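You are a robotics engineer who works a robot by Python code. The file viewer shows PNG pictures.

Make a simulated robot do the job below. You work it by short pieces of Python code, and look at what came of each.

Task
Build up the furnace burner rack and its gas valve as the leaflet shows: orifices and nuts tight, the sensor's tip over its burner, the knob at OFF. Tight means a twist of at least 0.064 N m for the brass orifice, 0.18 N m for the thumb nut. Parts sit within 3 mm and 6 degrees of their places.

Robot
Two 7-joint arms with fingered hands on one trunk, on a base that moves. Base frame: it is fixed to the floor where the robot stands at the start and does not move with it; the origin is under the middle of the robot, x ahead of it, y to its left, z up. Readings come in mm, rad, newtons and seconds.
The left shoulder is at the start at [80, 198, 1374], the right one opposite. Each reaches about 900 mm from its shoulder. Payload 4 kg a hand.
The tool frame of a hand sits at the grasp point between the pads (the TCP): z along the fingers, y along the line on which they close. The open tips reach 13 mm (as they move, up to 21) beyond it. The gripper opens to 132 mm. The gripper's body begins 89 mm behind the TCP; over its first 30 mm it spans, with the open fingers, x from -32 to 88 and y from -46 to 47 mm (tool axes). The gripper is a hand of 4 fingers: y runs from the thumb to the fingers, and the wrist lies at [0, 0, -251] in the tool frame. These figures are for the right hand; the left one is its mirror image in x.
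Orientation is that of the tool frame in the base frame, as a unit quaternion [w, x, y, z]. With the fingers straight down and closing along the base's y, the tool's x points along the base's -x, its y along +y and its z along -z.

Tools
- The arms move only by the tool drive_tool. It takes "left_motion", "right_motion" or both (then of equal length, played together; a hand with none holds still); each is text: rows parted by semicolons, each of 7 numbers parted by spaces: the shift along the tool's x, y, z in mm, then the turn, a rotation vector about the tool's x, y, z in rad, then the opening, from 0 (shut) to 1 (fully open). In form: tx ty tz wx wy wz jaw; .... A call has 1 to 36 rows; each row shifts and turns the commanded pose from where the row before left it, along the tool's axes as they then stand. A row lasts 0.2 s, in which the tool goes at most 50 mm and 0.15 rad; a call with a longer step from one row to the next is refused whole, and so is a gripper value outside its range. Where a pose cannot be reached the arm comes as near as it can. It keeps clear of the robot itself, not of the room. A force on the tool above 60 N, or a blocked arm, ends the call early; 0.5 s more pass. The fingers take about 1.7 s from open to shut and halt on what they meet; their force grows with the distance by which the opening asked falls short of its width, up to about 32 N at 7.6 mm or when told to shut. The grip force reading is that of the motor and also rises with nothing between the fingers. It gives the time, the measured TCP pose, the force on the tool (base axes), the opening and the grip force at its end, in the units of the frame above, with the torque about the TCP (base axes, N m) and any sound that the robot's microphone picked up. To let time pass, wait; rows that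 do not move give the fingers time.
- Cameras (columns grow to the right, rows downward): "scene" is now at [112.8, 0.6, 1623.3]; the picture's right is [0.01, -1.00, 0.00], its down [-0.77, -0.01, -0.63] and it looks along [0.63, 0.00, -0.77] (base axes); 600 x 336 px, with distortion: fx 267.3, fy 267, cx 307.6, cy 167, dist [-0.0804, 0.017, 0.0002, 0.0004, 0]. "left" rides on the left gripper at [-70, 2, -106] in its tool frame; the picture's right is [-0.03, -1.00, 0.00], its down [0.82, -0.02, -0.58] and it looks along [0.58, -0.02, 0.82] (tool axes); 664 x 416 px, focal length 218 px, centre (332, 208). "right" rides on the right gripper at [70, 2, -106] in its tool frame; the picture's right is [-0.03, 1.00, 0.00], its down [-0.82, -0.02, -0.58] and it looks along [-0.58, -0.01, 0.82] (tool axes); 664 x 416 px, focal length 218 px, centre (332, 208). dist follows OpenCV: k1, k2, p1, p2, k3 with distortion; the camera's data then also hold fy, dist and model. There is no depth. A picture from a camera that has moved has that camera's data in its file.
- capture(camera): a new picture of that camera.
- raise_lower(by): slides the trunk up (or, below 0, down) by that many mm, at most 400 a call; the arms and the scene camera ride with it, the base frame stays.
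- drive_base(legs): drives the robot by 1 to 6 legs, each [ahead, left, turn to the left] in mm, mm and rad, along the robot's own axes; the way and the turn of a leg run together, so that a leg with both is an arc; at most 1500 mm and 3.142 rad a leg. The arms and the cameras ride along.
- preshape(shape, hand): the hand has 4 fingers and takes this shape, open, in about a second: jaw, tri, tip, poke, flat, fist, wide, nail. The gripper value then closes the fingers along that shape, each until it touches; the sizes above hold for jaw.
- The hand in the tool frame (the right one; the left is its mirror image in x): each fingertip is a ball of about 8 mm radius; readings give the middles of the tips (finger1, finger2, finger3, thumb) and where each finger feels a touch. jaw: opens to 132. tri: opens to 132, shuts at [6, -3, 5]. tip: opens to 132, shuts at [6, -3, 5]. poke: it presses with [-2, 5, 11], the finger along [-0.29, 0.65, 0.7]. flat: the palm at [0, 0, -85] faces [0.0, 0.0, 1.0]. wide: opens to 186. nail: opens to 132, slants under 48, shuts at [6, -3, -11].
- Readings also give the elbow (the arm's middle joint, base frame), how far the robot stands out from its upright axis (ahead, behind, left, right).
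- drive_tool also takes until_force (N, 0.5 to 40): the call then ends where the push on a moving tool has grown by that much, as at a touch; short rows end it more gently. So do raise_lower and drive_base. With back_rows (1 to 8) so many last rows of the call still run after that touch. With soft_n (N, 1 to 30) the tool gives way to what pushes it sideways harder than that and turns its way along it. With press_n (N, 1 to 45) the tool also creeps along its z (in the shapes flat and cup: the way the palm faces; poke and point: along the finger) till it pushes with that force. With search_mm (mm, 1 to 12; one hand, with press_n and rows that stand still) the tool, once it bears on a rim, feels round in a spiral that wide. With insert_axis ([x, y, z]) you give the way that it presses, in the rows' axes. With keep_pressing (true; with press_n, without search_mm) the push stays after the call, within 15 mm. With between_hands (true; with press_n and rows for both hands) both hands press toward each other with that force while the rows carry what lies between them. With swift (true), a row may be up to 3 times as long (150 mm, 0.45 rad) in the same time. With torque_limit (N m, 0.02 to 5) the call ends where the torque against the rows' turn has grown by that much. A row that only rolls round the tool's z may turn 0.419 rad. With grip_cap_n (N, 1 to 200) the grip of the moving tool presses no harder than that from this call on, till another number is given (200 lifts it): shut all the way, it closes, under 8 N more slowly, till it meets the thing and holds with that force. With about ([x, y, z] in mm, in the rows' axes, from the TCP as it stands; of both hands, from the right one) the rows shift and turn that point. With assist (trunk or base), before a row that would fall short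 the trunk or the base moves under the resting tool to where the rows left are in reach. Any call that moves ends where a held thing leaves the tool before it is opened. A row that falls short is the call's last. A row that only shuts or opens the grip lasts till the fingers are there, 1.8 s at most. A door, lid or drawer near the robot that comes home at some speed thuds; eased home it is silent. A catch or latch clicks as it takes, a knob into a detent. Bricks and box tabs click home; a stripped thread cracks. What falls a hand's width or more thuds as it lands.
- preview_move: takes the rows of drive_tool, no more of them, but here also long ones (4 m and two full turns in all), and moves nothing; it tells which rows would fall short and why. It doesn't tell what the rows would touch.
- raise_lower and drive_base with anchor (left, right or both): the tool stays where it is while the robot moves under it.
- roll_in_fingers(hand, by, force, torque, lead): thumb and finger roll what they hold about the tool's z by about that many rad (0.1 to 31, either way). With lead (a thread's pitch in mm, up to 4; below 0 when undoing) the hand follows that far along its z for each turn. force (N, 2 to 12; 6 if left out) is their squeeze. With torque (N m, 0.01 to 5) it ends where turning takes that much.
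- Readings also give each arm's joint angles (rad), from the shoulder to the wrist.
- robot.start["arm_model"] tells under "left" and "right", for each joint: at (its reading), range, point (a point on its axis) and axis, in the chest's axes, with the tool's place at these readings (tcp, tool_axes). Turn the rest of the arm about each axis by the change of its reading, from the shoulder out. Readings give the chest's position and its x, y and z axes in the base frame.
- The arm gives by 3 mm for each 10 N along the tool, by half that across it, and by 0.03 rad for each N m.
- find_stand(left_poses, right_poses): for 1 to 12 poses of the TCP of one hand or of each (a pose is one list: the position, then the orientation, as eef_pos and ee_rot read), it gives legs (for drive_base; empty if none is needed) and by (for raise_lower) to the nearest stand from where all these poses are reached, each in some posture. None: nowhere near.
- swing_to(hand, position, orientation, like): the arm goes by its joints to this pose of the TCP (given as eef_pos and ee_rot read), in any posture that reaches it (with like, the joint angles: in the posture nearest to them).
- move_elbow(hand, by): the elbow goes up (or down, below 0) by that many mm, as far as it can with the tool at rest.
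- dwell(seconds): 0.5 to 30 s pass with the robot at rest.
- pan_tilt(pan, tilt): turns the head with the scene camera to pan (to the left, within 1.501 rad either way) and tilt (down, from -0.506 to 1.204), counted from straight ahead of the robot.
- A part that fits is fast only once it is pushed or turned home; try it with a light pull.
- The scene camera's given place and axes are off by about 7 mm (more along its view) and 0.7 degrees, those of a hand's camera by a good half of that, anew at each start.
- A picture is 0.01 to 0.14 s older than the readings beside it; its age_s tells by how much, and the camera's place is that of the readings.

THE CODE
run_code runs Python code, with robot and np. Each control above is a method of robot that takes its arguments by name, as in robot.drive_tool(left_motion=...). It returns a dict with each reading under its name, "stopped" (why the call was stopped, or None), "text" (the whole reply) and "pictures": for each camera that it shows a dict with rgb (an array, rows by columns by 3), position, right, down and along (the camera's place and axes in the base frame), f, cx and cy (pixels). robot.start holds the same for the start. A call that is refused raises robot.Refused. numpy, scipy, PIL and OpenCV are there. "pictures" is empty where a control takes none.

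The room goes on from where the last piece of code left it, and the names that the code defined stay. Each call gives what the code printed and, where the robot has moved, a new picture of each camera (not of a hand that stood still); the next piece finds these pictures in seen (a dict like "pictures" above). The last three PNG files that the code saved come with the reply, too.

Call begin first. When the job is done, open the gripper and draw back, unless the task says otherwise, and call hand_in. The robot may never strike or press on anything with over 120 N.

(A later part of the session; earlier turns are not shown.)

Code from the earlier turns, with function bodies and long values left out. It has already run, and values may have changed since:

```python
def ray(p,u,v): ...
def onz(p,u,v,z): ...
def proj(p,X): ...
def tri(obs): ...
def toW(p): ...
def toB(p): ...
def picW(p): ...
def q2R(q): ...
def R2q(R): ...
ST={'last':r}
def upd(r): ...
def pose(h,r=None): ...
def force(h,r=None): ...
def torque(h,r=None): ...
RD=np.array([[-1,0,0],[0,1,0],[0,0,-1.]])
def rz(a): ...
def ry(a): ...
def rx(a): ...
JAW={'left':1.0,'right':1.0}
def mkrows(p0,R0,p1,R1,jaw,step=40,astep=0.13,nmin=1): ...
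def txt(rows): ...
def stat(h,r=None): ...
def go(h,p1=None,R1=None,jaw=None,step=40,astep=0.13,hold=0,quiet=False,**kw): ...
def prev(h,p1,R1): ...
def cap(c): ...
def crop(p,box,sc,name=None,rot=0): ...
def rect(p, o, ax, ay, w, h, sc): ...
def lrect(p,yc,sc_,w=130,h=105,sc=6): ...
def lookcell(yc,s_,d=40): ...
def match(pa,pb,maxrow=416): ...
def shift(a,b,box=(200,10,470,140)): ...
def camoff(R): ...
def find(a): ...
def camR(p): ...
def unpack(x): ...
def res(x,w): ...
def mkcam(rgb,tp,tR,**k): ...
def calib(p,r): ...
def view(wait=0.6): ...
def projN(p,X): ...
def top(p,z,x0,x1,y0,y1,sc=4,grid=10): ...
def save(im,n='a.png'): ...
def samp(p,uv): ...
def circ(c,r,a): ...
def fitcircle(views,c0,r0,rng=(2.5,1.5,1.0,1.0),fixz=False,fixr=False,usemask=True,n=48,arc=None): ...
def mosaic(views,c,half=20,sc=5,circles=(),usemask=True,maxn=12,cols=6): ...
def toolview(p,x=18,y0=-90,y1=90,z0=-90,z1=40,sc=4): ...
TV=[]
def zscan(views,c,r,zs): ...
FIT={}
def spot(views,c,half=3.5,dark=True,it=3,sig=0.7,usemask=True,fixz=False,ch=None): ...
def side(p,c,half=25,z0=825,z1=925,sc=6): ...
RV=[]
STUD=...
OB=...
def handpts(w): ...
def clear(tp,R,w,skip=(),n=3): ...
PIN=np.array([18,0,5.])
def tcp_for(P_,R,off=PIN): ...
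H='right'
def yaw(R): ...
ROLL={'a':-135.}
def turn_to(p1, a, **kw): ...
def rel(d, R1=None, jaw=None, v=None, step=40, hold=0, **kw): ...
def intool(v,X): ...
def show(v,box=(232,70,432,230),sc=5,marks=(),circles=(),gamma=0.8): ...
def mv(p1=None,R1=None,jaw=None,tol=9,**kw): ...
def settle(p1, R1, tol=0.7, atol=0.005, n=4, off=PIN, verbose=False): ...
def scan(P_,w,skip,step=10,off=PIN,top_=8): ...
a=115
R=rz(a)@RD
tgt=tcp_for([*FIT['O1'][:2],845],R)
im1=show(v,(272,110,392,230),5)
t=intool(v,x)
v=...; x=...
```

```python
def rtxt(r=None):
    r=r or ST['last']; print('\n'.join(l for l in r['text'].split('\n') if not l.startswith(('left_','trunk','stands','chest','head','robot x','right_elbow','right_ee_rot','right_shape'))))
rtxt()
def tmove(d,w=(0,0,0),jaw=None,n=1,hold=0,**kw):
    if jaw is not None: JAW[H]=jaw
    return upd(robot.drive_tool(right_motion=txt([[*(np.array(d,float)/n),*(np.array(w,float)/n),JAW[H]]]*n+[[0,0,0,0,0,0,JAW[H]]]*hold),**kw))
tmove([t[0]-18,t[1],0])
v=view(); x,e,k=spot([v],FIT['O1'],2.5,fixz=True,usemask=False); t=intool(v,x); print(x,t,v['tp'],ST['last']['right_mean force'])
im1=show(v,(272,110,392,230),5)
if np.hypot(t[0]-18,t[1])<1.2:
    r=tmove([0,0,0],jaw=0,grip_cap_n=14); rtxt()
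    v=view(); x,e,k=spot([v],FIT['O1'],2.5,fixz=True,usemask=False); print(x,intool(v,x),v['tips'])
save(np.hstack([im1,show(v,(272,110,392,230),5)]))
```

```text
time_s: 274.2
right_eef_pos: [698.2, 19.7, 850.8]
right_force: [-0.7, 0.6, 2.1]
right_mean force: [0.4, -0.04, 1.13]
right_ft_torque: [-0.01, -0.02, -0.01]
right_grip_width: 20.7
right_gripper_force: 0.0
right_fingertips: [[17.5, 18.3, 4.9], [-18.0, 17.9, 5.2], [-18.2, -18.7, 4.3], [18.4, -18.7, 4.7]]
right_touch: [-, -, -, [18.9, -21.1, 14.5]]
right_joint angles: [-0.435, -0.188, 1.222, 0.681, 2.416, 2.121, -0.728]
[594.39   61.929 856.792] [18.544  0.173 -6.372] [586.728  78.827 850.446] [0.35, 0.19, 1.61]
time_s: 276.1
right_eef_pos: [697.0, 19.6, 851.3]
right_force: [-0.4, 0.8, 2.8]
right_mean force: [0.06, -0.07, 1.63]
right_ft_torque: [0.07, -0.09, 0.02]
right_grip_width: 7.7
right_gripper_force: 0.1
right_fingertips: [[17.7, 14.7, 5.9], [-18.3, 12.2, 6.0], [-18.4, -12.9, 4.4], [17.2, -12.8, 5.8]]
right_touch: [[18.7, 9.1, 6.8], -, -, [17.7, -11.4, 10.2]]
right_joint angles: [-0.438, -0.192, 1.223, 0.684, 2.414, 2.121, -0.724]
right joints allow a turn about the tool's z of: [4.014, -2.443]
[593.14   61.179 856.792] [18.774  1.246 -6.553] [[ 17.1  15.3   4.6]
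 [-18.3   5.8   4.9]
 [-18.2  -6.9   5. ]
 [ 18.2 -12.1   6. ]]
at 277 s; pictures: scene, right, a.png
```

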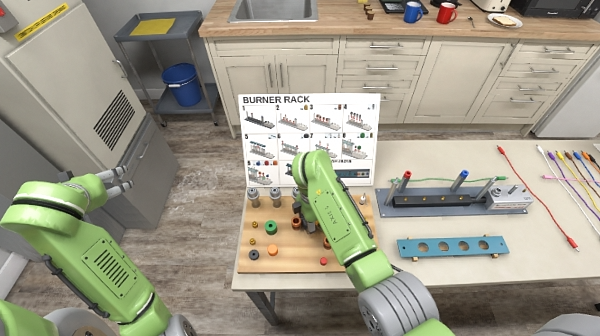

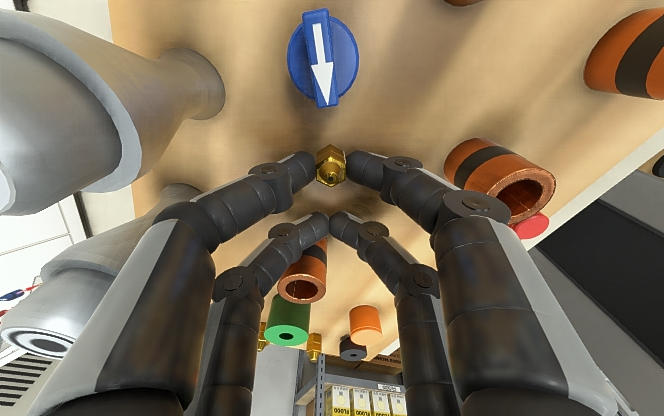

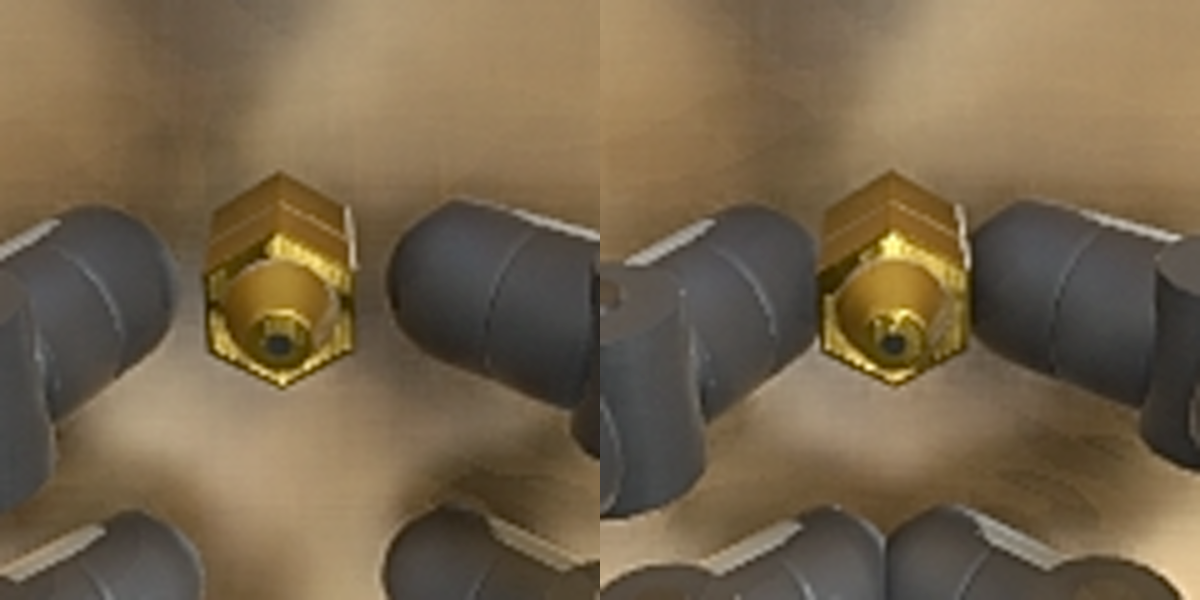

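```python
r=tmove([0,0,0],hold=4); rtxt()
r=tmove([0,0,-24],n=4); rtxt()
v=view(); im1=show(v,(272,110,392,230),5)
save(im1)
```

```text
time_s: 277.8
right_eef_pos: [696.9, 18.4, 849.9]
right_force: [0.1, 0.1, 0.0]
right_mean force: [-0.01, 0.0, 0.14]
right_ft_torque: [0.0, -0.04, 0.03]
right_grip_width: 6.4
right_gripper_force: 13.9
right_fingertips: [[18.4, 14.6, 4.1], [-17.8, 4.1, 3.7], [-18.4, -6.3, 3.7], [17.2, -11.8, 5.7]]
right_touch: [[18.1, 9.1, 4.2], -, -, [17.8, -4.6, 4.5]]
right_joint angles: [-0.438, -0.192, 1.222, 0.684, 2.416, 2.121, -0.724]
right joints allow a turn about the tool's z of: [4.014, -2.443]
time_s: 278.9
right_eef_pos: [696.7, 19.1, 873.9]
right_force: [0.6, 0.3, 0.4]
right_ft_torque: [0.0, 0.03, -0.01]
right_grip_width: 6.4
right_gripper_force: 14.6
right_fingertips: [[18.4, 14.6, 4.1], [-17.8, 4.1, 3.7], [-18.4, -6.3, 3.7], [17.2, -11.8, 5.7]]
right_touch: [[18.2, 8.8, 3.9], -, -, [18.2, -5.1, 5.6]]
right_joint angles: [-0.438, -0.209, 1.29, 0.681, 2.37, 2.194, -0.768]
right joints allow a turn about the tool's z of: [4.189, -2.269]
at 280 s; pictures: scene, right, a.png
```

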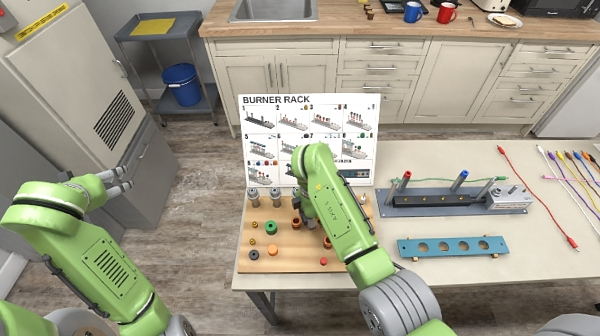

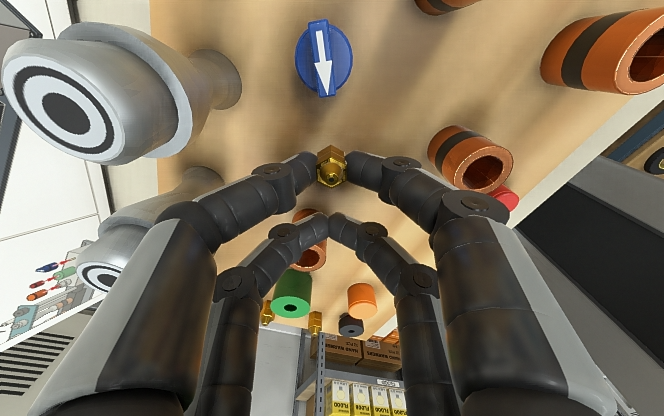

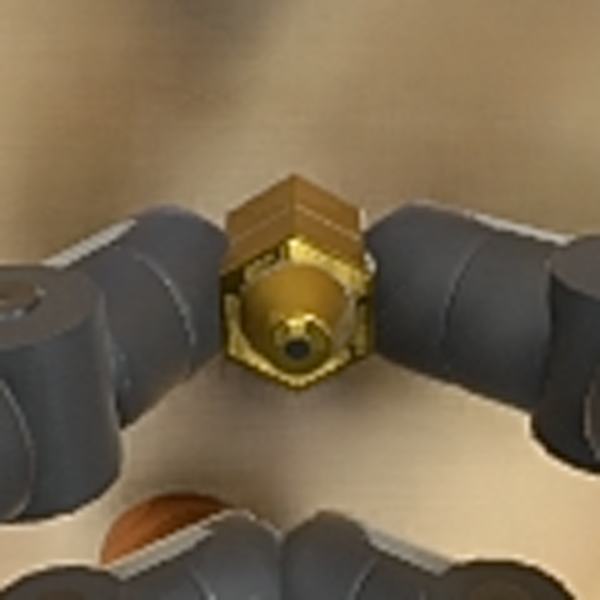

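```python
def toolcam(v): return mkcam(v['rgb'],np.zeros(3),np.eye(3))
def flipcam(v): return mkcam(v['rgb'],np.zeros(3),RD)   # tool frame turned so that z is up: W=(-x,y,-z)
def nozzle(v,zt=-6.5,c=(18,1)):
    x,e,k=spot([flipcam(v)],[-c[0],c[1],-zt],3,fixz=True,usemask=False); return np.array([-x[0],x[1],-x[2]])
nz=nozzle(v); print(nz, onz(toolcam(v),330.6,144.6,16.2))
p0,R=pose(H); mv([p0[0],p0[1],1000],R)
a=115;R=rz(a)@RD; off=np.array([nz[0],nz[1],16.2])
mv(tcp_for([*STUD[3][:2],985],R,off),R)
settle(tcp_for([*STUD[3][:2],960],R,off),R,tol=1.5,atol=0.008)
tg=tcp_for([*STUD[3][:2],880],R,off); mv(tg,R,step=25)
v=settle(tg,R,verbose=True); print(nozzle(v))
x,e,k=fitcircle([v],STUD[3],3,fixz=True,fixr=True,usemask=False); print(x,e,intool(v,x[:3]))
save(show(v,(272,90,392,210),7,circles=[[*STUD[3],3]]))
```

```text
[18.275  1.725 -6.5  ] [26.188  1.701 16.2  ]
  settle [-2.5 -0.2 -1.3] [ 0.3 -2.   1.7]
  settle [ 0.1 -0.8 -0.2] [ 1.3 -1.5  1. ]
  settle [ 0.  -1.   1.7] [ 0.  -1.4  1.3]
  settle [ 0.2  0.  -0.6] [ 0.2 -1.7  2.1]
[18.65  1.6  -6.5 ]
[ 667.459 -332.329  858.       3.   ] 0.2 [18.487  1.502 38.789]
at 291 s; pictures: scene, right, a.png
```

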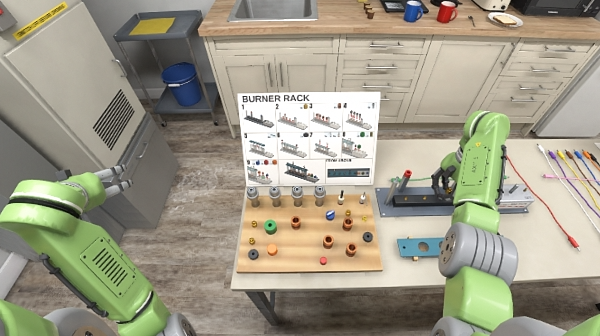

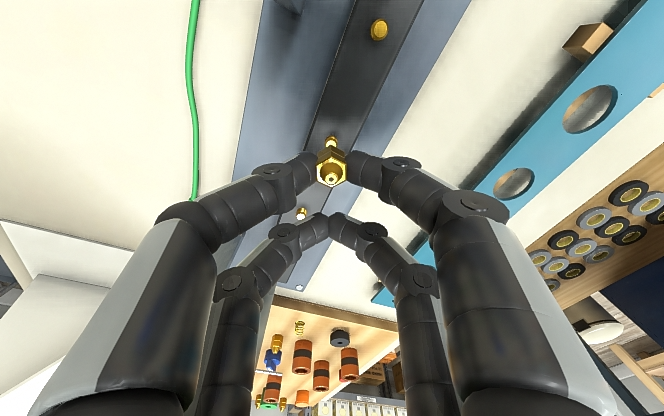

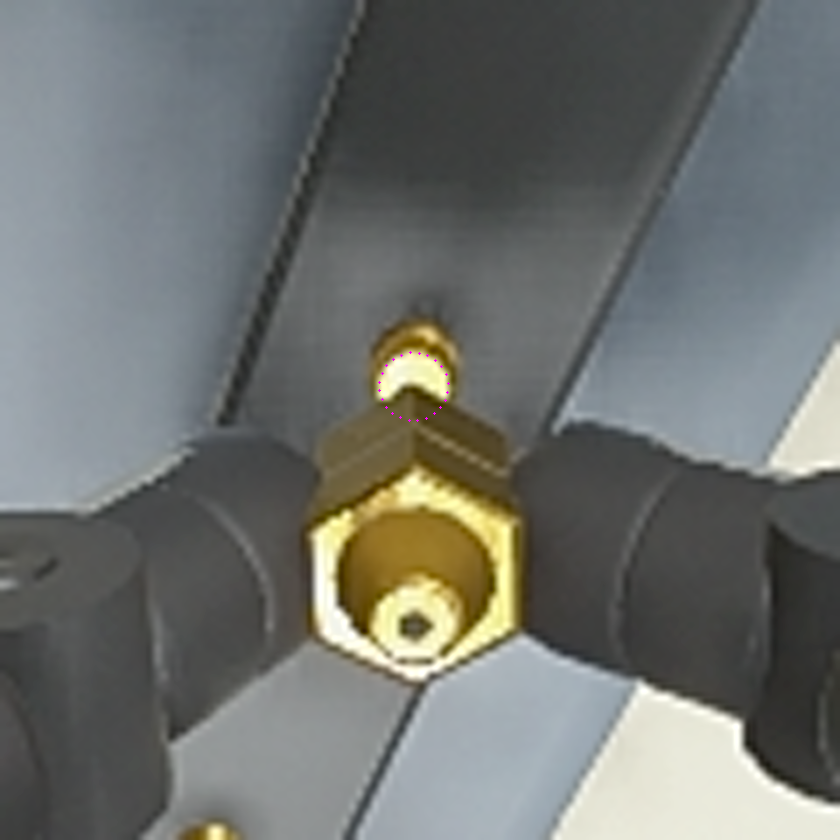

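```python
off=np.array([18.3,1.65,16.2])
tg=tcp_for([*STUD[3][:2],861],R,off); rel(tg-v['tp'],v=v,step=10)
v=settle(tg,R,tol=0.5,verbose=True)
r=tmove([0,0,14],n=14,until_force=2.5); stat(H); 
v=view(); rtxt(); print('bottom',v['tp']+v['tR']@off, nozzle(v))
save(show(v,(272,90,392,210),7,circles=[[*STUD[3],3]]))
```

```text
settle [-1.   0.5 -0.8] [ 0.4 -2.1  1.5]
  settle [ 0.9 -1.   0.8] [ 0.2 -1.9  1. ]
  settle [ 0.3  1.1 -0.7] [ 0.4 -2.4  1.5]
  settle [-0.1 -0.8  0.4] [ 0.5 -1.2  1.6]
  settle [-0.2 -0.6  0.3] [ 0.5 -1.2  1.6]
right t 298.4 p [ 660.5 -313.3  869.8] z [-0.002 -0.001 -1.   ] y [-0.907 -0.422  0.002] F [0.6 0.3 0.2] T [0.01 0.01 0.01] w 6.3 g 14.1 stop stopped in row 11 (right hand): the force on the tool changed by as much as was asked; the commanded pose now lies on the row's line, as far along as the tool got
time_s: 299.0
right_eef_pos: [1095.7, 19.8, 869.8]
right_force: [-1.3, 0.2, 0.0]
right_mean force: [-0.87, 0.2, 0.6]
right_ft_torque: [-0.02, 0.01, -0.02]
right_grip_width: 6.3
right_gripper_force: 13.8
right_fingertips: [[18.4, 14.6, 4.1], [-17.8, 4.1, 3.7], [-18.4, -6.3, 3.7], [18.6, -9.8, 4.8]]
right_touch: [[18.2, 8.5, 3.8], -, -, [17.7, -5.6, 4.5]]
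right_joint angles: [0.414, 0.236, 0.904, 0.588, 2.398, 2.143, -1.59]
bottom [ 666.389 -331.043  853.033] [18.275  1.6   -6.5  ]
at 299 s; pictures: scene, right, a.png
```

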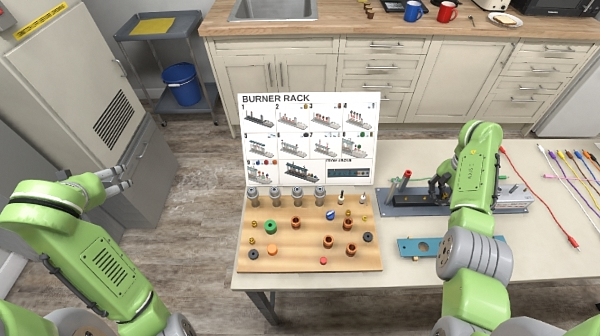

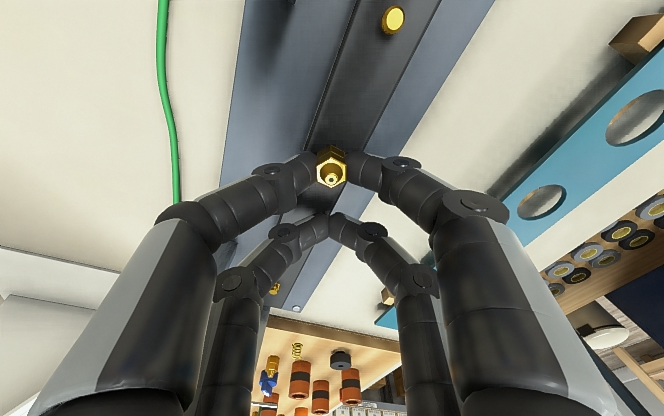

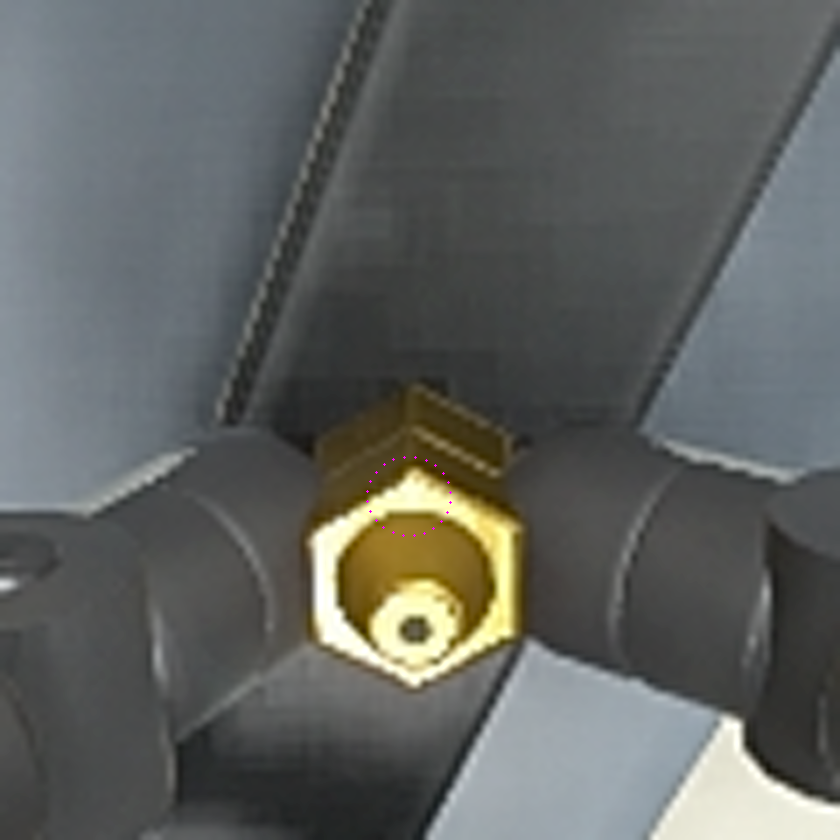

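```python
r=tmove([0,0,0],hold=6,press_n=2); stat(H)
v=view(); print('bottom',v['tp']+v['tR']@off, nozzle(v),ST['last']['right_mean force']); im0=show(v,(282,120,382,220),6)
r=upd(robot.roll_in_fingers(hand='right',by=3.14,force=6,torque=0.1,lead=1.0)); rtxt()
v=view(); print(v['tp'],nozzle(v)); rtxt()
save(np.hstack([im0,show(v,(282,120,382,220),6)]))
```

```text
right t 300.5 p [ 660.7 -313.1  869.5] z [-0.001 -0.003 -1.   ] y [-0.907 -0.422  0.002] F [-0.6  0.2  1.2] T [-0.03 -0.03 -0.04] w 6.3 g 14.5 stop None
bottom [ 666.494 -330.96   852.77 ] [18.275  1.725 -6.5  ] [-0.68, -0.53, 1.68]
time_s: 314.1
right_eef_pos: [1097.6, 23.0, 870.3]
right_force: [1.0, 2.4, -0.1]
right_mean force: [-0.03, 1.31, 0.17]
right_ft_torque: [0.01, 0.0, 0.04]
right_grip_width: 17.4
right_gripper_force: 0.0
right_fingertips: [[17.5, 15.6, 5.1], [-18.7, 15.0, 5.1], [-18.8, -14.7, 4.5], [19.8, -19.9, 6.2]]
right_touch: [-, -, -, [18.1, -13.6, 5.6]]
right_joint angles: [0.41, 0.25, 0.824, 0.696, 2.379, 2.182, -0.998]
fingers rolled: 0.419
strokes: 2
stopped: the twist at the wrist rose to the torque asked for
Traceback (most recent call last):
  File "code49", line 5, in <module>
    v=view(); print(v['tp'],nozzle(v)); rtxt()
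                            ~~~~~~^^^
  File "code47", line 5, in nozzle
    x,e,k=spot([flipcam(v)],[-c[0],c[1],-zt],3,fixz=True,usemask=False); return np.array([-x[0],x[1],-x[2]])
          ~~~~^^^^^^^^^^^^^^^^^^^^^^^^^^^^^^^^^^^^^^^^^^^^^^^^^^^^^^^^^
  File "code34", line 17, in spot
    Q=np.array([onz(*o,c[2]) for o in obs]); c=np.median(Q,0); e=np.linalg.norm(Q-c,axis=1)
                                                                 ~~~~~~~~~~~~~~^^^^^^^^^^^^
numpy.exceptions.AxisError: axis 1 is out of bounds for array of dimension 1
at 315 s; pictures: scene, right
```

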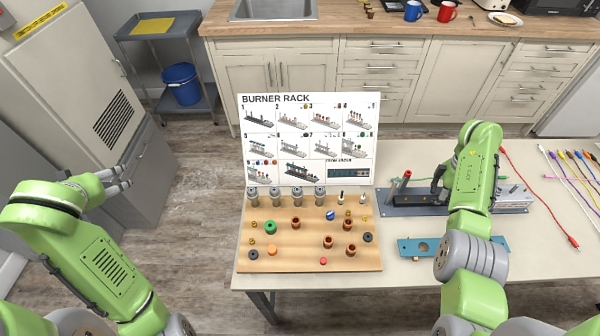

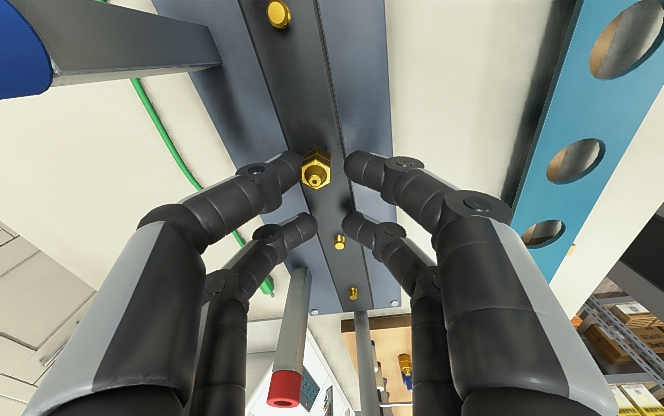

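```python
JAW[H]=0.16
v=view(); x,e,k=spot([v],[*STUD[3][:2],875.5],3,fixz=True,usemask=False); print(x,intool(v,x),yaw(v['tR']))
t=intool(v,x); tmove([t[0]-18,t[1],-1],n=2,hold=2)
v=view(); x,e,k=spot([v],[*STUD[3][:2],875.5],3,fixz=True,usemask=False); print(x,intool(v,x),yaw(v['tR'])); rtxt()
save(show(v,(282,120,382,220),6))
ROLL['a']=yaw(v['tR'])
def tiltR(a,th): return rz(a)@RD@ry(th)   # th>0: tool z leans to +x(tool), so the hand leans to -x
for k in (1,):
  for off_,ths in ((np.array([18,0,5.]),(0,-15,-25,-35,-45)),(np.array([-18,0,5.]),(15,25,35,45))):
    for th in ths:
        ok=[a for a in range(-180,180,5) if clear(tcp_for([*STUD[k][:2],861],tiltR(a,th),off_),tiltR(a,th),22,n=1)[0][0]>3]
        print(k,off_[0],th,ok)
```

```text
[ 667.875 -331.225  875.5  ] [16.636 -5.632 -4.821] 80.03604753465086
[ 667.875 -331.6    875.5  ] [17.797 -1.266 -3.973] 79.74876254524038
time_s: 317.1
right_eef_pos: [1098.5, 28.8, 871.4]
right_force: [0.1, 0.5, -0.1]
right_mean force: [0.38, 0.1, -0.08]
right_ft_torque: [-0.01, -0.03, 0.0]
right_grip_width: 21.8
right_gripper_force: 0.0
right_fingertips: [[17.4, 17.7, 5.2], [-18.0, 17.9, 5.4], [-18.2, -18.1, 6.0], [18.3, -17.5, 5.0]]
right_joint angles: [0.407, 0.279, 0.803, 0.681, 2.384, 2.173, -0.988]
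1 18.0 0 [-150, -145, -140, -135, -130]
1 18.0 -15 []
1 18.0 -25 []
1 18.0 -35 []
1 18.0 -45 []
1 -18.0 15 []
1 -18.0 25 []
1 -18.0 35 []
1 -18.0 45 []
at 317 s; pictures: scene, right, a.png
```

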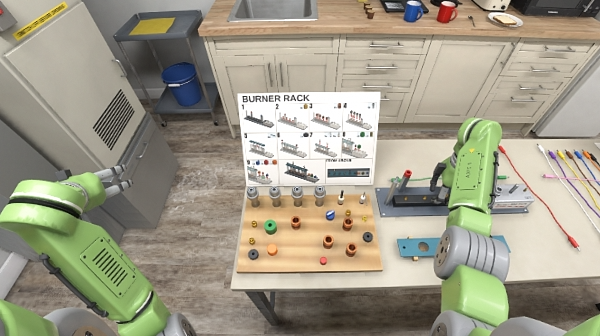

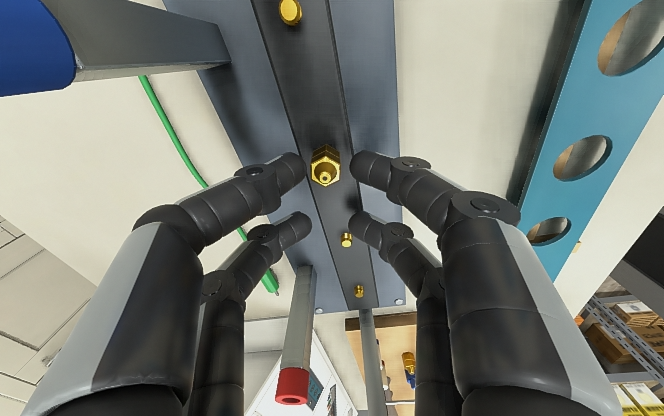

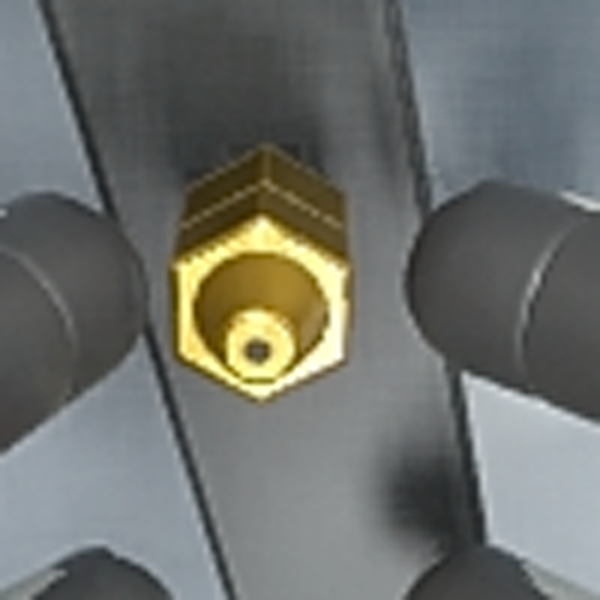

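```python
def tz(r=None,off=PIN):
    r=r or ST['last']; p,R=pose(H,r); F=R.T@force(H,r); T=R.T@torque(H,r)
    return -(T-np.cross(off,F))[2],F     # + = resists a clockwise (tightening) turn
def tzm(n=4,off=PIN):
    L=[]
    for i in range(n):
        r=upd(robot.dwell(seconds=0.5)); L.append(tz(r,np.array(off)*1e-3))
    return np.mean([l[0] for l in L]),np.mean([l[1] for l in L],0)
def hexang(v,c,z,rv=7.0):
    # azimuth of a flat's normal (deg mod 60), from the hexagon's top edge
    best=[]
    for a in np.arange(0,60,1.):
        s=0
        for k in range(6):
            b=np.radians(a+60*k); n=np.array([np.cos(b),np.sin(b),0]); t=np.array([-n[1],n[0],0])
            Q=np.array([c[0],c[1],z])+np.linspace(-3,3,7)[:,None]*t
            s+=np.linalg.norm(samp(v,projN(v,Q+n*(rv+0.5)))-samp(v,projN(v,Q+n*(rv-0.5))),axis=-1).mean()
        best.append(s)
    return int(np.argmax(best))
def center(c,zn,ztcp,a,tol=0.5,n=3):
    R=rz(a)@RD
    for i in range(n+1):
        v=view(0.5); x,e,k=spot([v],[c[0],c[1],zn],3.5,fixz=True,usemask=False); t=intool(v,x)
        if (np.hypot(t[0]-18.2,t[1]-0.3)<tol and abs(v['tp'][2]-ztcp)<1) or i==n: return v,x,t
        tmove([t[0]-18.2,t[1]-0.3,v['tp'][2]-ztcp])
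v,x,t=center(STUD[3],875.5,870.5,80); print(x,t,hexang(v,x,868.7))
tmove([0,0,0],jaw=0,hold=8,grip_cap_n=12); rtxt(); print(tzm(3))
ims=[show(view(),(297,130,367,200),4)]
for i in range(3):
    r=tmove([0,0,0.05],[0,0,0.26],n=3,about=[18,0,0],torque_limit=0.2); print(r['stopped'],round(yaw(pose(H)[1]),1),tzm(2),ST['last']['right_fingertips'])
    v=view(); ims.append(show(v,(297,130,367,200),4))
save(np.hstack(ims))
```

```text
[ 668.475 -330.75   875.5  ] [18.271 -0.179 -5.491] 51
time_s: 320.9
right_eef_pos: [1097.5, 31.7, 869.6]
right_force: [-0.2, -0.8, 0.0]
right_mean force: [0.02, -0.3, 0.11]
right_ft_torque: [0.01, 0.05, -0.04]
right_grip_width: 7.9
right_gripper_force: 12.0
right_fingertips: [[18.0, 12.0, 5.0], [-18.1, 6.2, 4.0], [-18.4, -3.6, 4.4], [17.9, -13.2, 3.5]]
right_touch: [[19.3, 7.2, 4.5], -, -, [17.5, -6.9, 4.7]]
right_joint angles: [0.407, 0.284, 0.796, 0.677, 2.388, 2.168, -0.984]
right joints allow a turn about the tool's z of: [4.014, -2.094]
(np.float64(0.005866946584419563), array([ 0.062,  0.725, -0.01 ]))
None 64.7 (np.float64(0.0009485657691438954), array([1.344, 0.329, 0.195])) [[18.0, 12.0, 5.0], [-18.1, 6.2, 4.0], [-18.4, -3.6, 4.4], [18.5, -13.9, 4.0]]
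None 49.7 (np.float64(0.0001466738333838289), array([1.698, 0.612, 0.232])) [[18.0, 12.0, 5.0], [-18.1, 6.2, 4.0], [-18.4, -3.6, 4.4], [18.5, -13.9, 4.0]]
None 34.8 (np.float64(0.009871269190244959), array([ 1.932, -0.281, -0.463])) [[18.0, 12.0, 5.0], [-18.1, 6.2, 4.0], [-18.4, -3.6, 4.4], [18.2, -13.0, 5.2]]
at 331 s; pictures: scene, right, a.png
```

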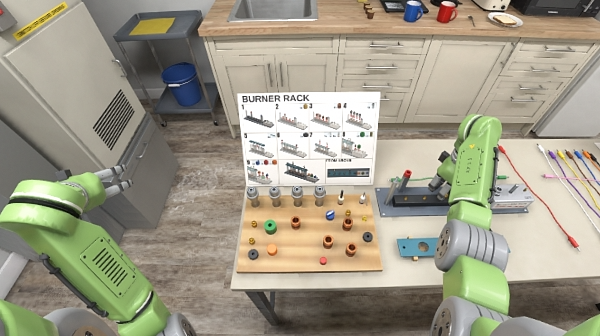

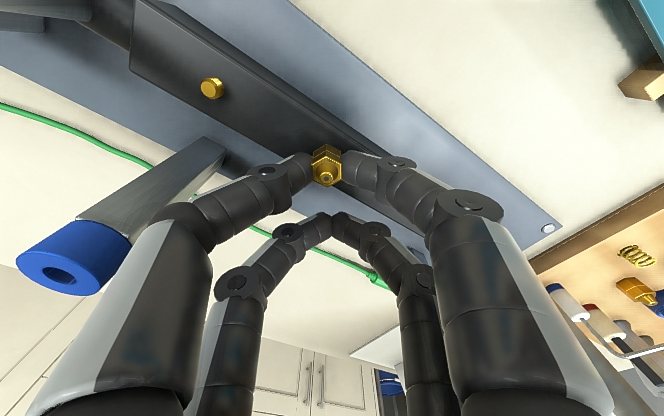

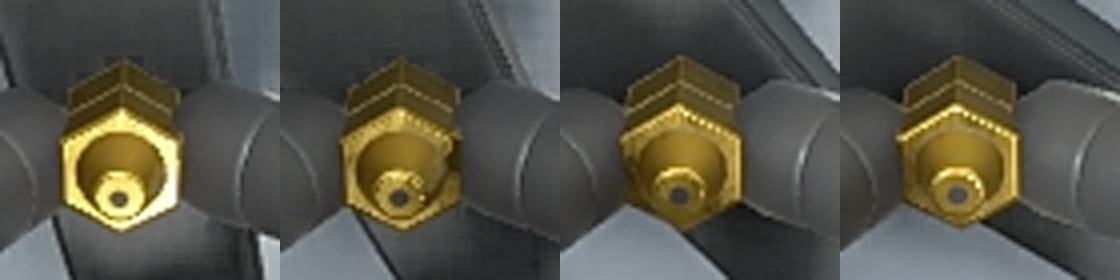

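```python
PM=PIN*1e-3
def spin(da,dz=0,**kw):   # da deg about tool z (+ = clockwise from above), about the pinch axis
    n=int(np.ceil(abs(np.radians(da))/kw.pop('rate',0.13)))
    r=tmove([0,0,dz],[0,0,np.radians(da)],n=n,about=[18,0,0],**kw); 
    y=yaw(pose(H)[1]); ROLL['a']=y+360*round((ROLL['a']-da-y)/360); return r
def unwrapa():
    y=yaw(pose(H)[1]); ROLL['a']=y+360*round((ROLL['a']-y)/360); return ROLL['a']
def release(j=0.18):
    tmove([0,0,0],jaw=j,hold=2)
def stroke(c,a0,a1,ztcp,zn,chunk=30,lim=0.13,stopT=0.045,cap_=12,pitch=1.0,log=True):
    release(); vs=[view(0.5)]
    spin(unwrapa()-a0)
    v,x,t=center(c,zn,ztcp,a0); vs.append(v)
    try: X3=spot(vs,[c[0],c[1],zn],2.5,usemask=False)[0]
    except Exception: X3=None
    print('start',round(unwrapa()),'nozzle',X3,'t',t.round(1),'hex',hexang(v,x,zn-6.8),'want',round((a0+90)%60))
    tmove([0,0,0],jaw=0,hold=6,grip_cap_n=cap_)
    while unwrapa()>a1+2:
        d=min(chunk,unwrapa()-a1)
        r=spin(d,pitch*d/360,torque_limit=lim,rate=0.09); T,F=tzm(2)
        if log: print('  a %.0f T %.3f F %s z %.1f'%(unwrapa(),T,F.round(1),pose(H)[0][2]),r['stopped'] or '',r.get('sound',''))
        if r['stopped'] or T>stopT: return True
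    return False
ROLL['a']=35
for i in range(2):
    if stroke(STUD[3],155,35,870.2-0.3*i,875.3-0.3*i): break
v=view(); save(show(v,(282,120,382,220),6))
```

```text
start 155 nozzle [ 668.083 -331.748  876.003] t [18.3  0.2 -4.7] hex 2 want 5
  a 125 T 0.028 F [-0.7 -0.1  0.3] z 869.6  
  a 95 T 0.004 F [-2.7 -0.6  0.3] z 870.7  
  a 65 T 0.019 F [-2.5 -0.2  0.5] z 870.1  
  a 35 T 0.027 F [-4.5 -0.1  0. ] z 870.9  
start 155 nozzle [ 667.002 -332.001  875.184] t [18.5  0.  -5.2] hex 5 want 5
  a 125 T 0.026 F [1.1 1.7 0.4] z 869.5  
  a 95 T -0.002 F [-1.2  0.2 -0.2] z 870.4  
  a 65 T 0.016 F [-1.1  0.1  0.5] z 872.0  
  a 35 T 0.002 F [-3.  -0.4  0.7] z 870.7
at 376 s; pictures: scene, a.png
```

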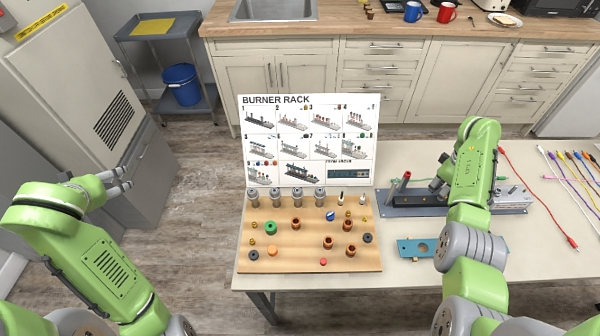

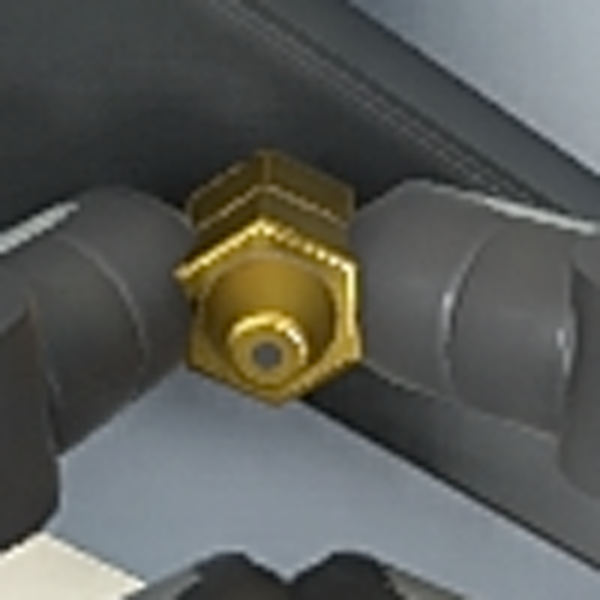

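```python
zn=875.0; tot=320
for i in range(4):
    done=stroke(STUD[3],155,35,zn-5,zn,chunk=40); tot+=155-unwrapa(); zn-=0.33
    if done: break
print(tot); rtxt()
v=view(); save(show(v,(282,120,382,220),6))
```

```text
start 155 nozzle [ 667.643 -331.639  875.004] t [18.3  0.7 -5. ] hex 5 want 5
  a 115 T 0.039 F [1.  0.2 0.1] z 869.7  
  a 75 T 0.038 F [ 1.4 -2.3 -0.2] z 869.7  
  a 35 T 0.004 F [-0.7 -1.4 -0.2] z 870.1  
start 155 nozzle [ 668.265 -332.398  875.459] t [18.4  0.2 -5.4] hex 10 want 5
  a 115 T 0.020 F [ 1.1 -0.  -0. ] z 868.3  
  a 75 T 0.029 F [-0.2 -2.  -0.4] z 868.5  
  a 35 T 0.044 F [-0.5  2.2  0.1] z 870.1  
start 155 nozzle [ 667.651 -332.224  874.415] t [17.9  0.2 -4.6] hex 5 want 5
  a 115 T 0.017 F [-1.4 -1.3 -0.4] z 868.5  
  a 75 T 0.012 F [0.5 0.4 0.1] z 869.4  
  a 35 T 0.019 F [ 1.6 -0.3  1.8] z 870.5  
start 155 nozzle [ 667.646 -332.306  874.691] t [18.3  0.7 -4.7] hex 4 want 5
  a 115 T 0.004 F [ 0.2 -4.2  0.3] z 867.6  
  a 75 T 0.027 F [-1.8 -4.3  0.5] z 868.5  
  a 35 T 0.024 F [-1.9 -2.8  0.4] z 868.5  
799.4995219871452
time_s: 449.8
right_eef_pos: [1109.7, 39.8, 868.5]
right_force: [1.7, 3.1, -0.5]
right_mean force: [1.63, 3.05, 0.05]
right_ft_torque: [0.04, -0.01, 0.05]
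right_grip_width: 4.7
right_gripper_force: 11.5
right_fingertips: [[17.7, 13.7, 5.3], [-18.1, 7.5, 4.0], [-18.3, -3.8, 5.6], [19.0, -11.8, 4.8]]
right_touch: [[17.9, 6.8, 4.8], -, -, [19.0, -6.6, 4.2]]
right_joint angles: [0.41, 0.414, 0.543, 0.806, 2.382, 2.175, -0.215]
at 450 s; pictures: scene, right, a.png
```

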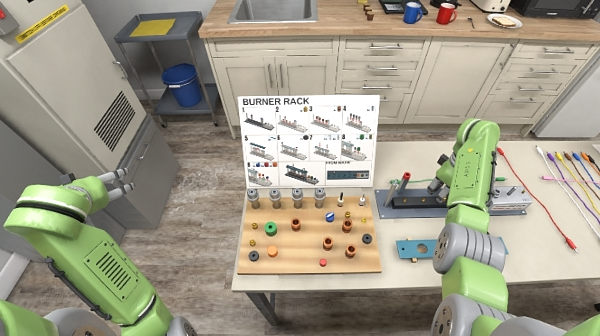

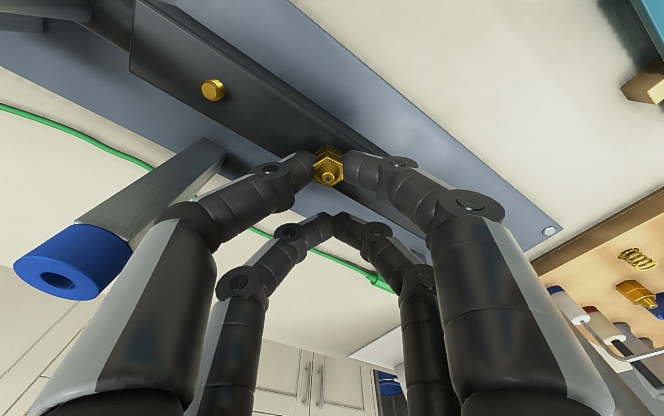

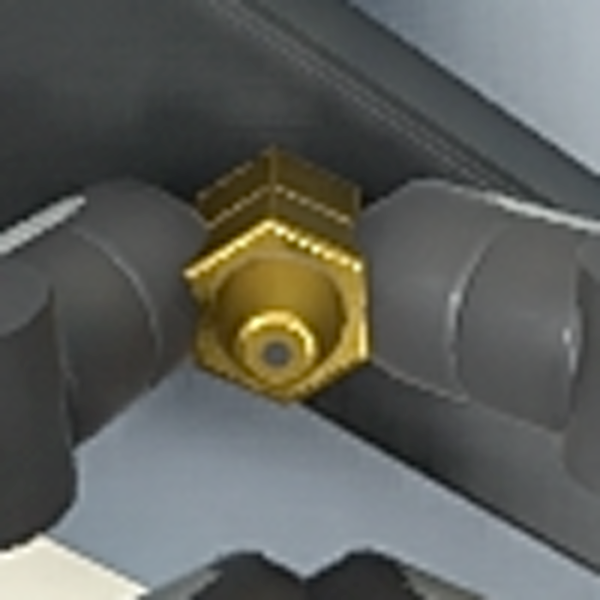

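```python
for n in(2,3,4,1):
    print(n,fitcircle(RV+TV,[*STUD[n][:2],850],4,arc=(120,180),fixr=True,rng=(1.5,1,1)))
save(np.vstack([mosaic(RV,[665.2,-190,z],22,5,maxn=6) for z in (848,850,852)]))
zn=874.2
for i in range(3):
    done=stroke(STUD[3],155,35,zn-5,zn,chunk=40,stopT=0.055); tot+=155-unwrapa(); zn-=0.25
    if done: break
print(tot)
```

```text
2 (array([ 666.949, -272.366,  851.538,    3.999]), 0.34, 13)
3 (array([ 667.508, -332.295,  851.598,    3.999]), 0.32, 12)
4 (array([ 668.526, -392.617,  851.203,    4.   ]), 0.3, 11)
1 (array([ 665.838, -212.276,  851.909,    3.999]), 0.31, 13)
start 155 nozzle [ 667.213 -332.09   874.503] t [18.4  0.5 -4.3] hex 9 want 5
  a 115 T 0.025 F [ 0.1 -0.5  0.4] z 869.6  
  a 75 T 0.028 F [-0.6 -0.4 -0.5] z 868.7  
  a 35 T 0.024 F [-0.5 -1.4  0.6] z 869.3  
start 155 nozzle [ 667.856 -332.558  873.134] t [18.2  0.2 -5.9] hex 9 want 5
  a 115 T 0.019 F [1.6 0.5 0.2] z 866.8  
  a 75 T -0.008 F [ 0.4 -1.   0.2] z 867.4  
  a 35 T 0.009 F [-0.3 -0.3  0.6] z 868.6  
start 155 nozzle [ 667.528 -332.355  873.351] t [18.   0.2 -5.1] hex 8 want 5
  a 115 T 0.097 F [ 1.5 -0.5 -0.1] z 867.2  
1079.1674426824193
at 501 s; pictures: scene, right, a.png
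```

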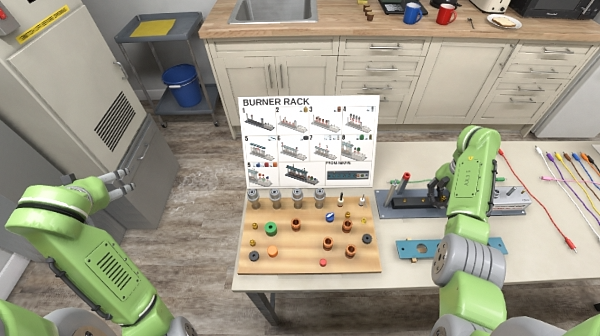

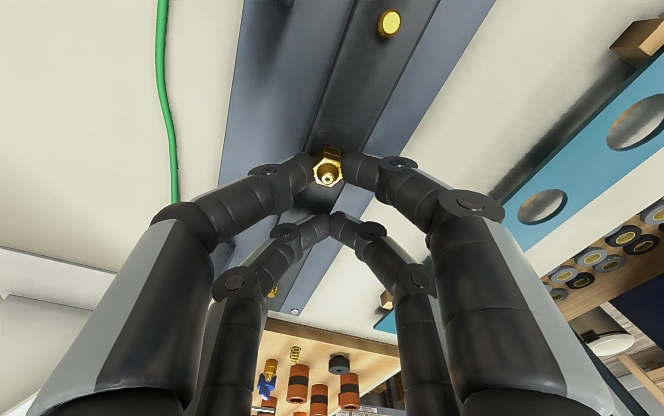

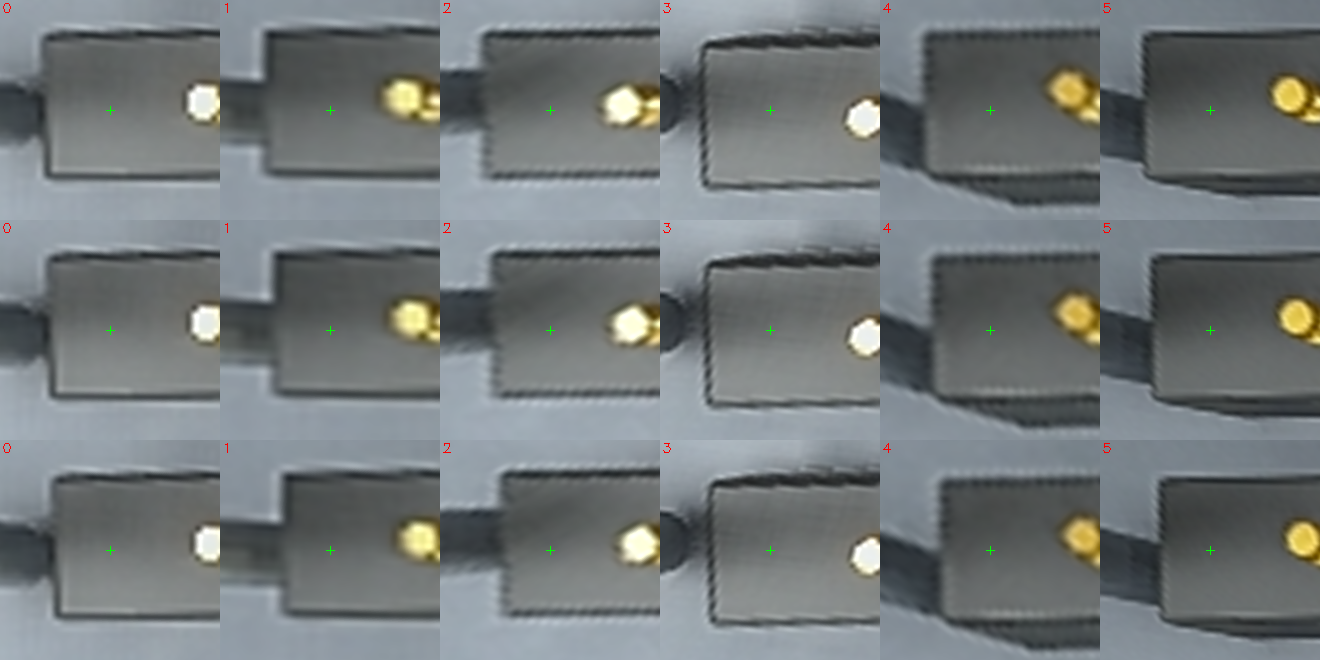

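```python
print('held',tzm(10))
v=view(); ims=[show(v,(297,130,367,200),5)]; print(unwrapa(),hexang(v,STUD[3],866.5),(unwrapa()+90)%60)
spin(4); print('held',tzm(10))
v=view(); ims.append(show(v,(297,130,367,200),5)); print(unwrapa(),hexang(v,STUD[3],866.5),(unwrapa()+90)%60); rtxt()
save(np.hstack(ims))
```

```text
held (np.float64(0.0852014118512948), array([ 1.431, -0.196,  0.32 ]))
115.06312599513443 34 25.063125995134442
held (np.float64(0.10436360620156593), array([1.186, 0.132, 0.042]))
111.25411624702814 44 21.25411624702815
time_s: 513.5
right_eef_pos: [1097.0, 19.3, 868.3]
right_force: [1.9, 0.3, 0.6]
right_mean force: [1.32, -0.03, 0.25]
right_ft_torque: [-0.01, -0.02, 0.12]
right_grip_width: 5.9
right_gripper_force: 12.2
right_fingertips: [[17.5, 13.0, 4.4], [-17.7, 5.0, 5.6], [-18.0, -5.8, 4.6], [18.0, -11.9, 4.2]]
right_touch: [[17.3, 7.3, 4.6], -, -, [18.7, -7.0, 4.5]]
right_joint angles: [0.414, 0.258, 0.747, 0.745, 2.388, 2.161, -1.538]
at 514 s; pictures: scene, right, a.png
```

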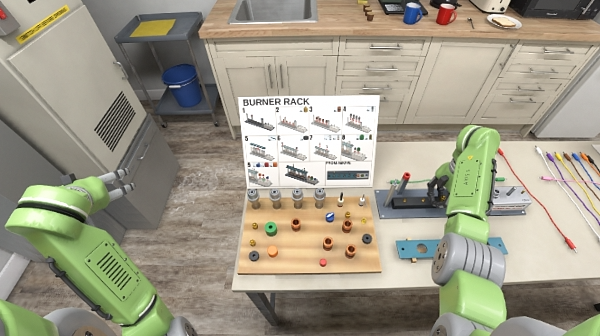

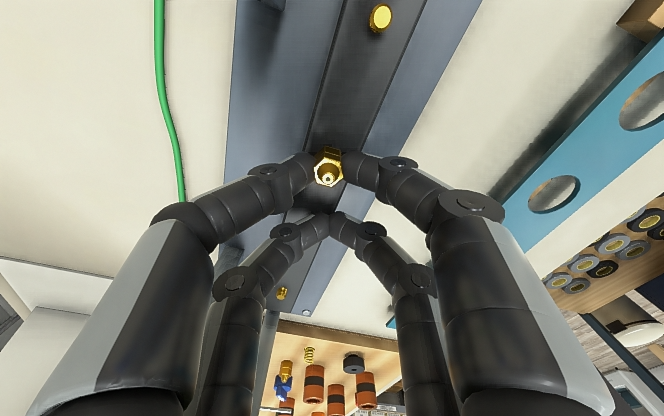

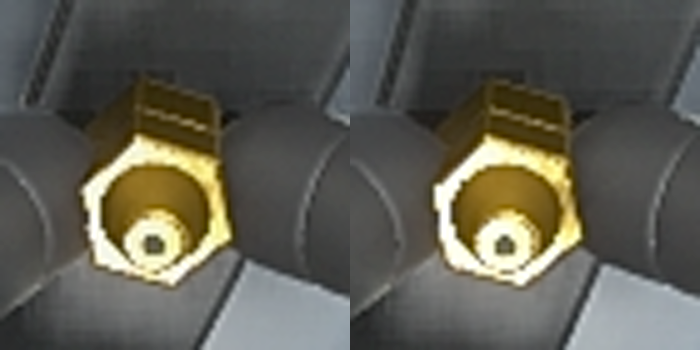

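```python
spin(2); print('held',tzm(8))
release(); print('free',tzm(10))
v=view(); x,e,k=spot([v],[*STUD[3][:2],873.3],3,fixz=True,usemask=False); print(x,hexang(v,x,866.5))
vs=[v]
tmove([0,0,-30],n=2)
for a in (170,100,40):
    spin(unwrapa()-a); vs.append(view())
X3=spot(vs,[*STUD[3][:2],873.3],3,usemask=False); print(X3,[hexang(u,X3[0],X3[0][2]-6.8) for u in vs])
save(mosaic(vs,[*X3[0][:2],866.5],14,10,usemask=False,cols=4))
OB.pop('O1'); OB['or3']=(*STUD[3][:2],8,874)
```

```text
held (np.float64(0.10253431709171294), array([ 1.843, -0.898, -0.082]))
free (np.float64(0.002454948584099043), array([-0.123,  0.082, -0.042]))
[ 666.875 -331.975  873.3  ] 28
(array([ 667.441, -332.815,  874.154]), 0.45, 4) [13, 24, 35, 32]
at 535 s; pictures: scene, right, a.png
```

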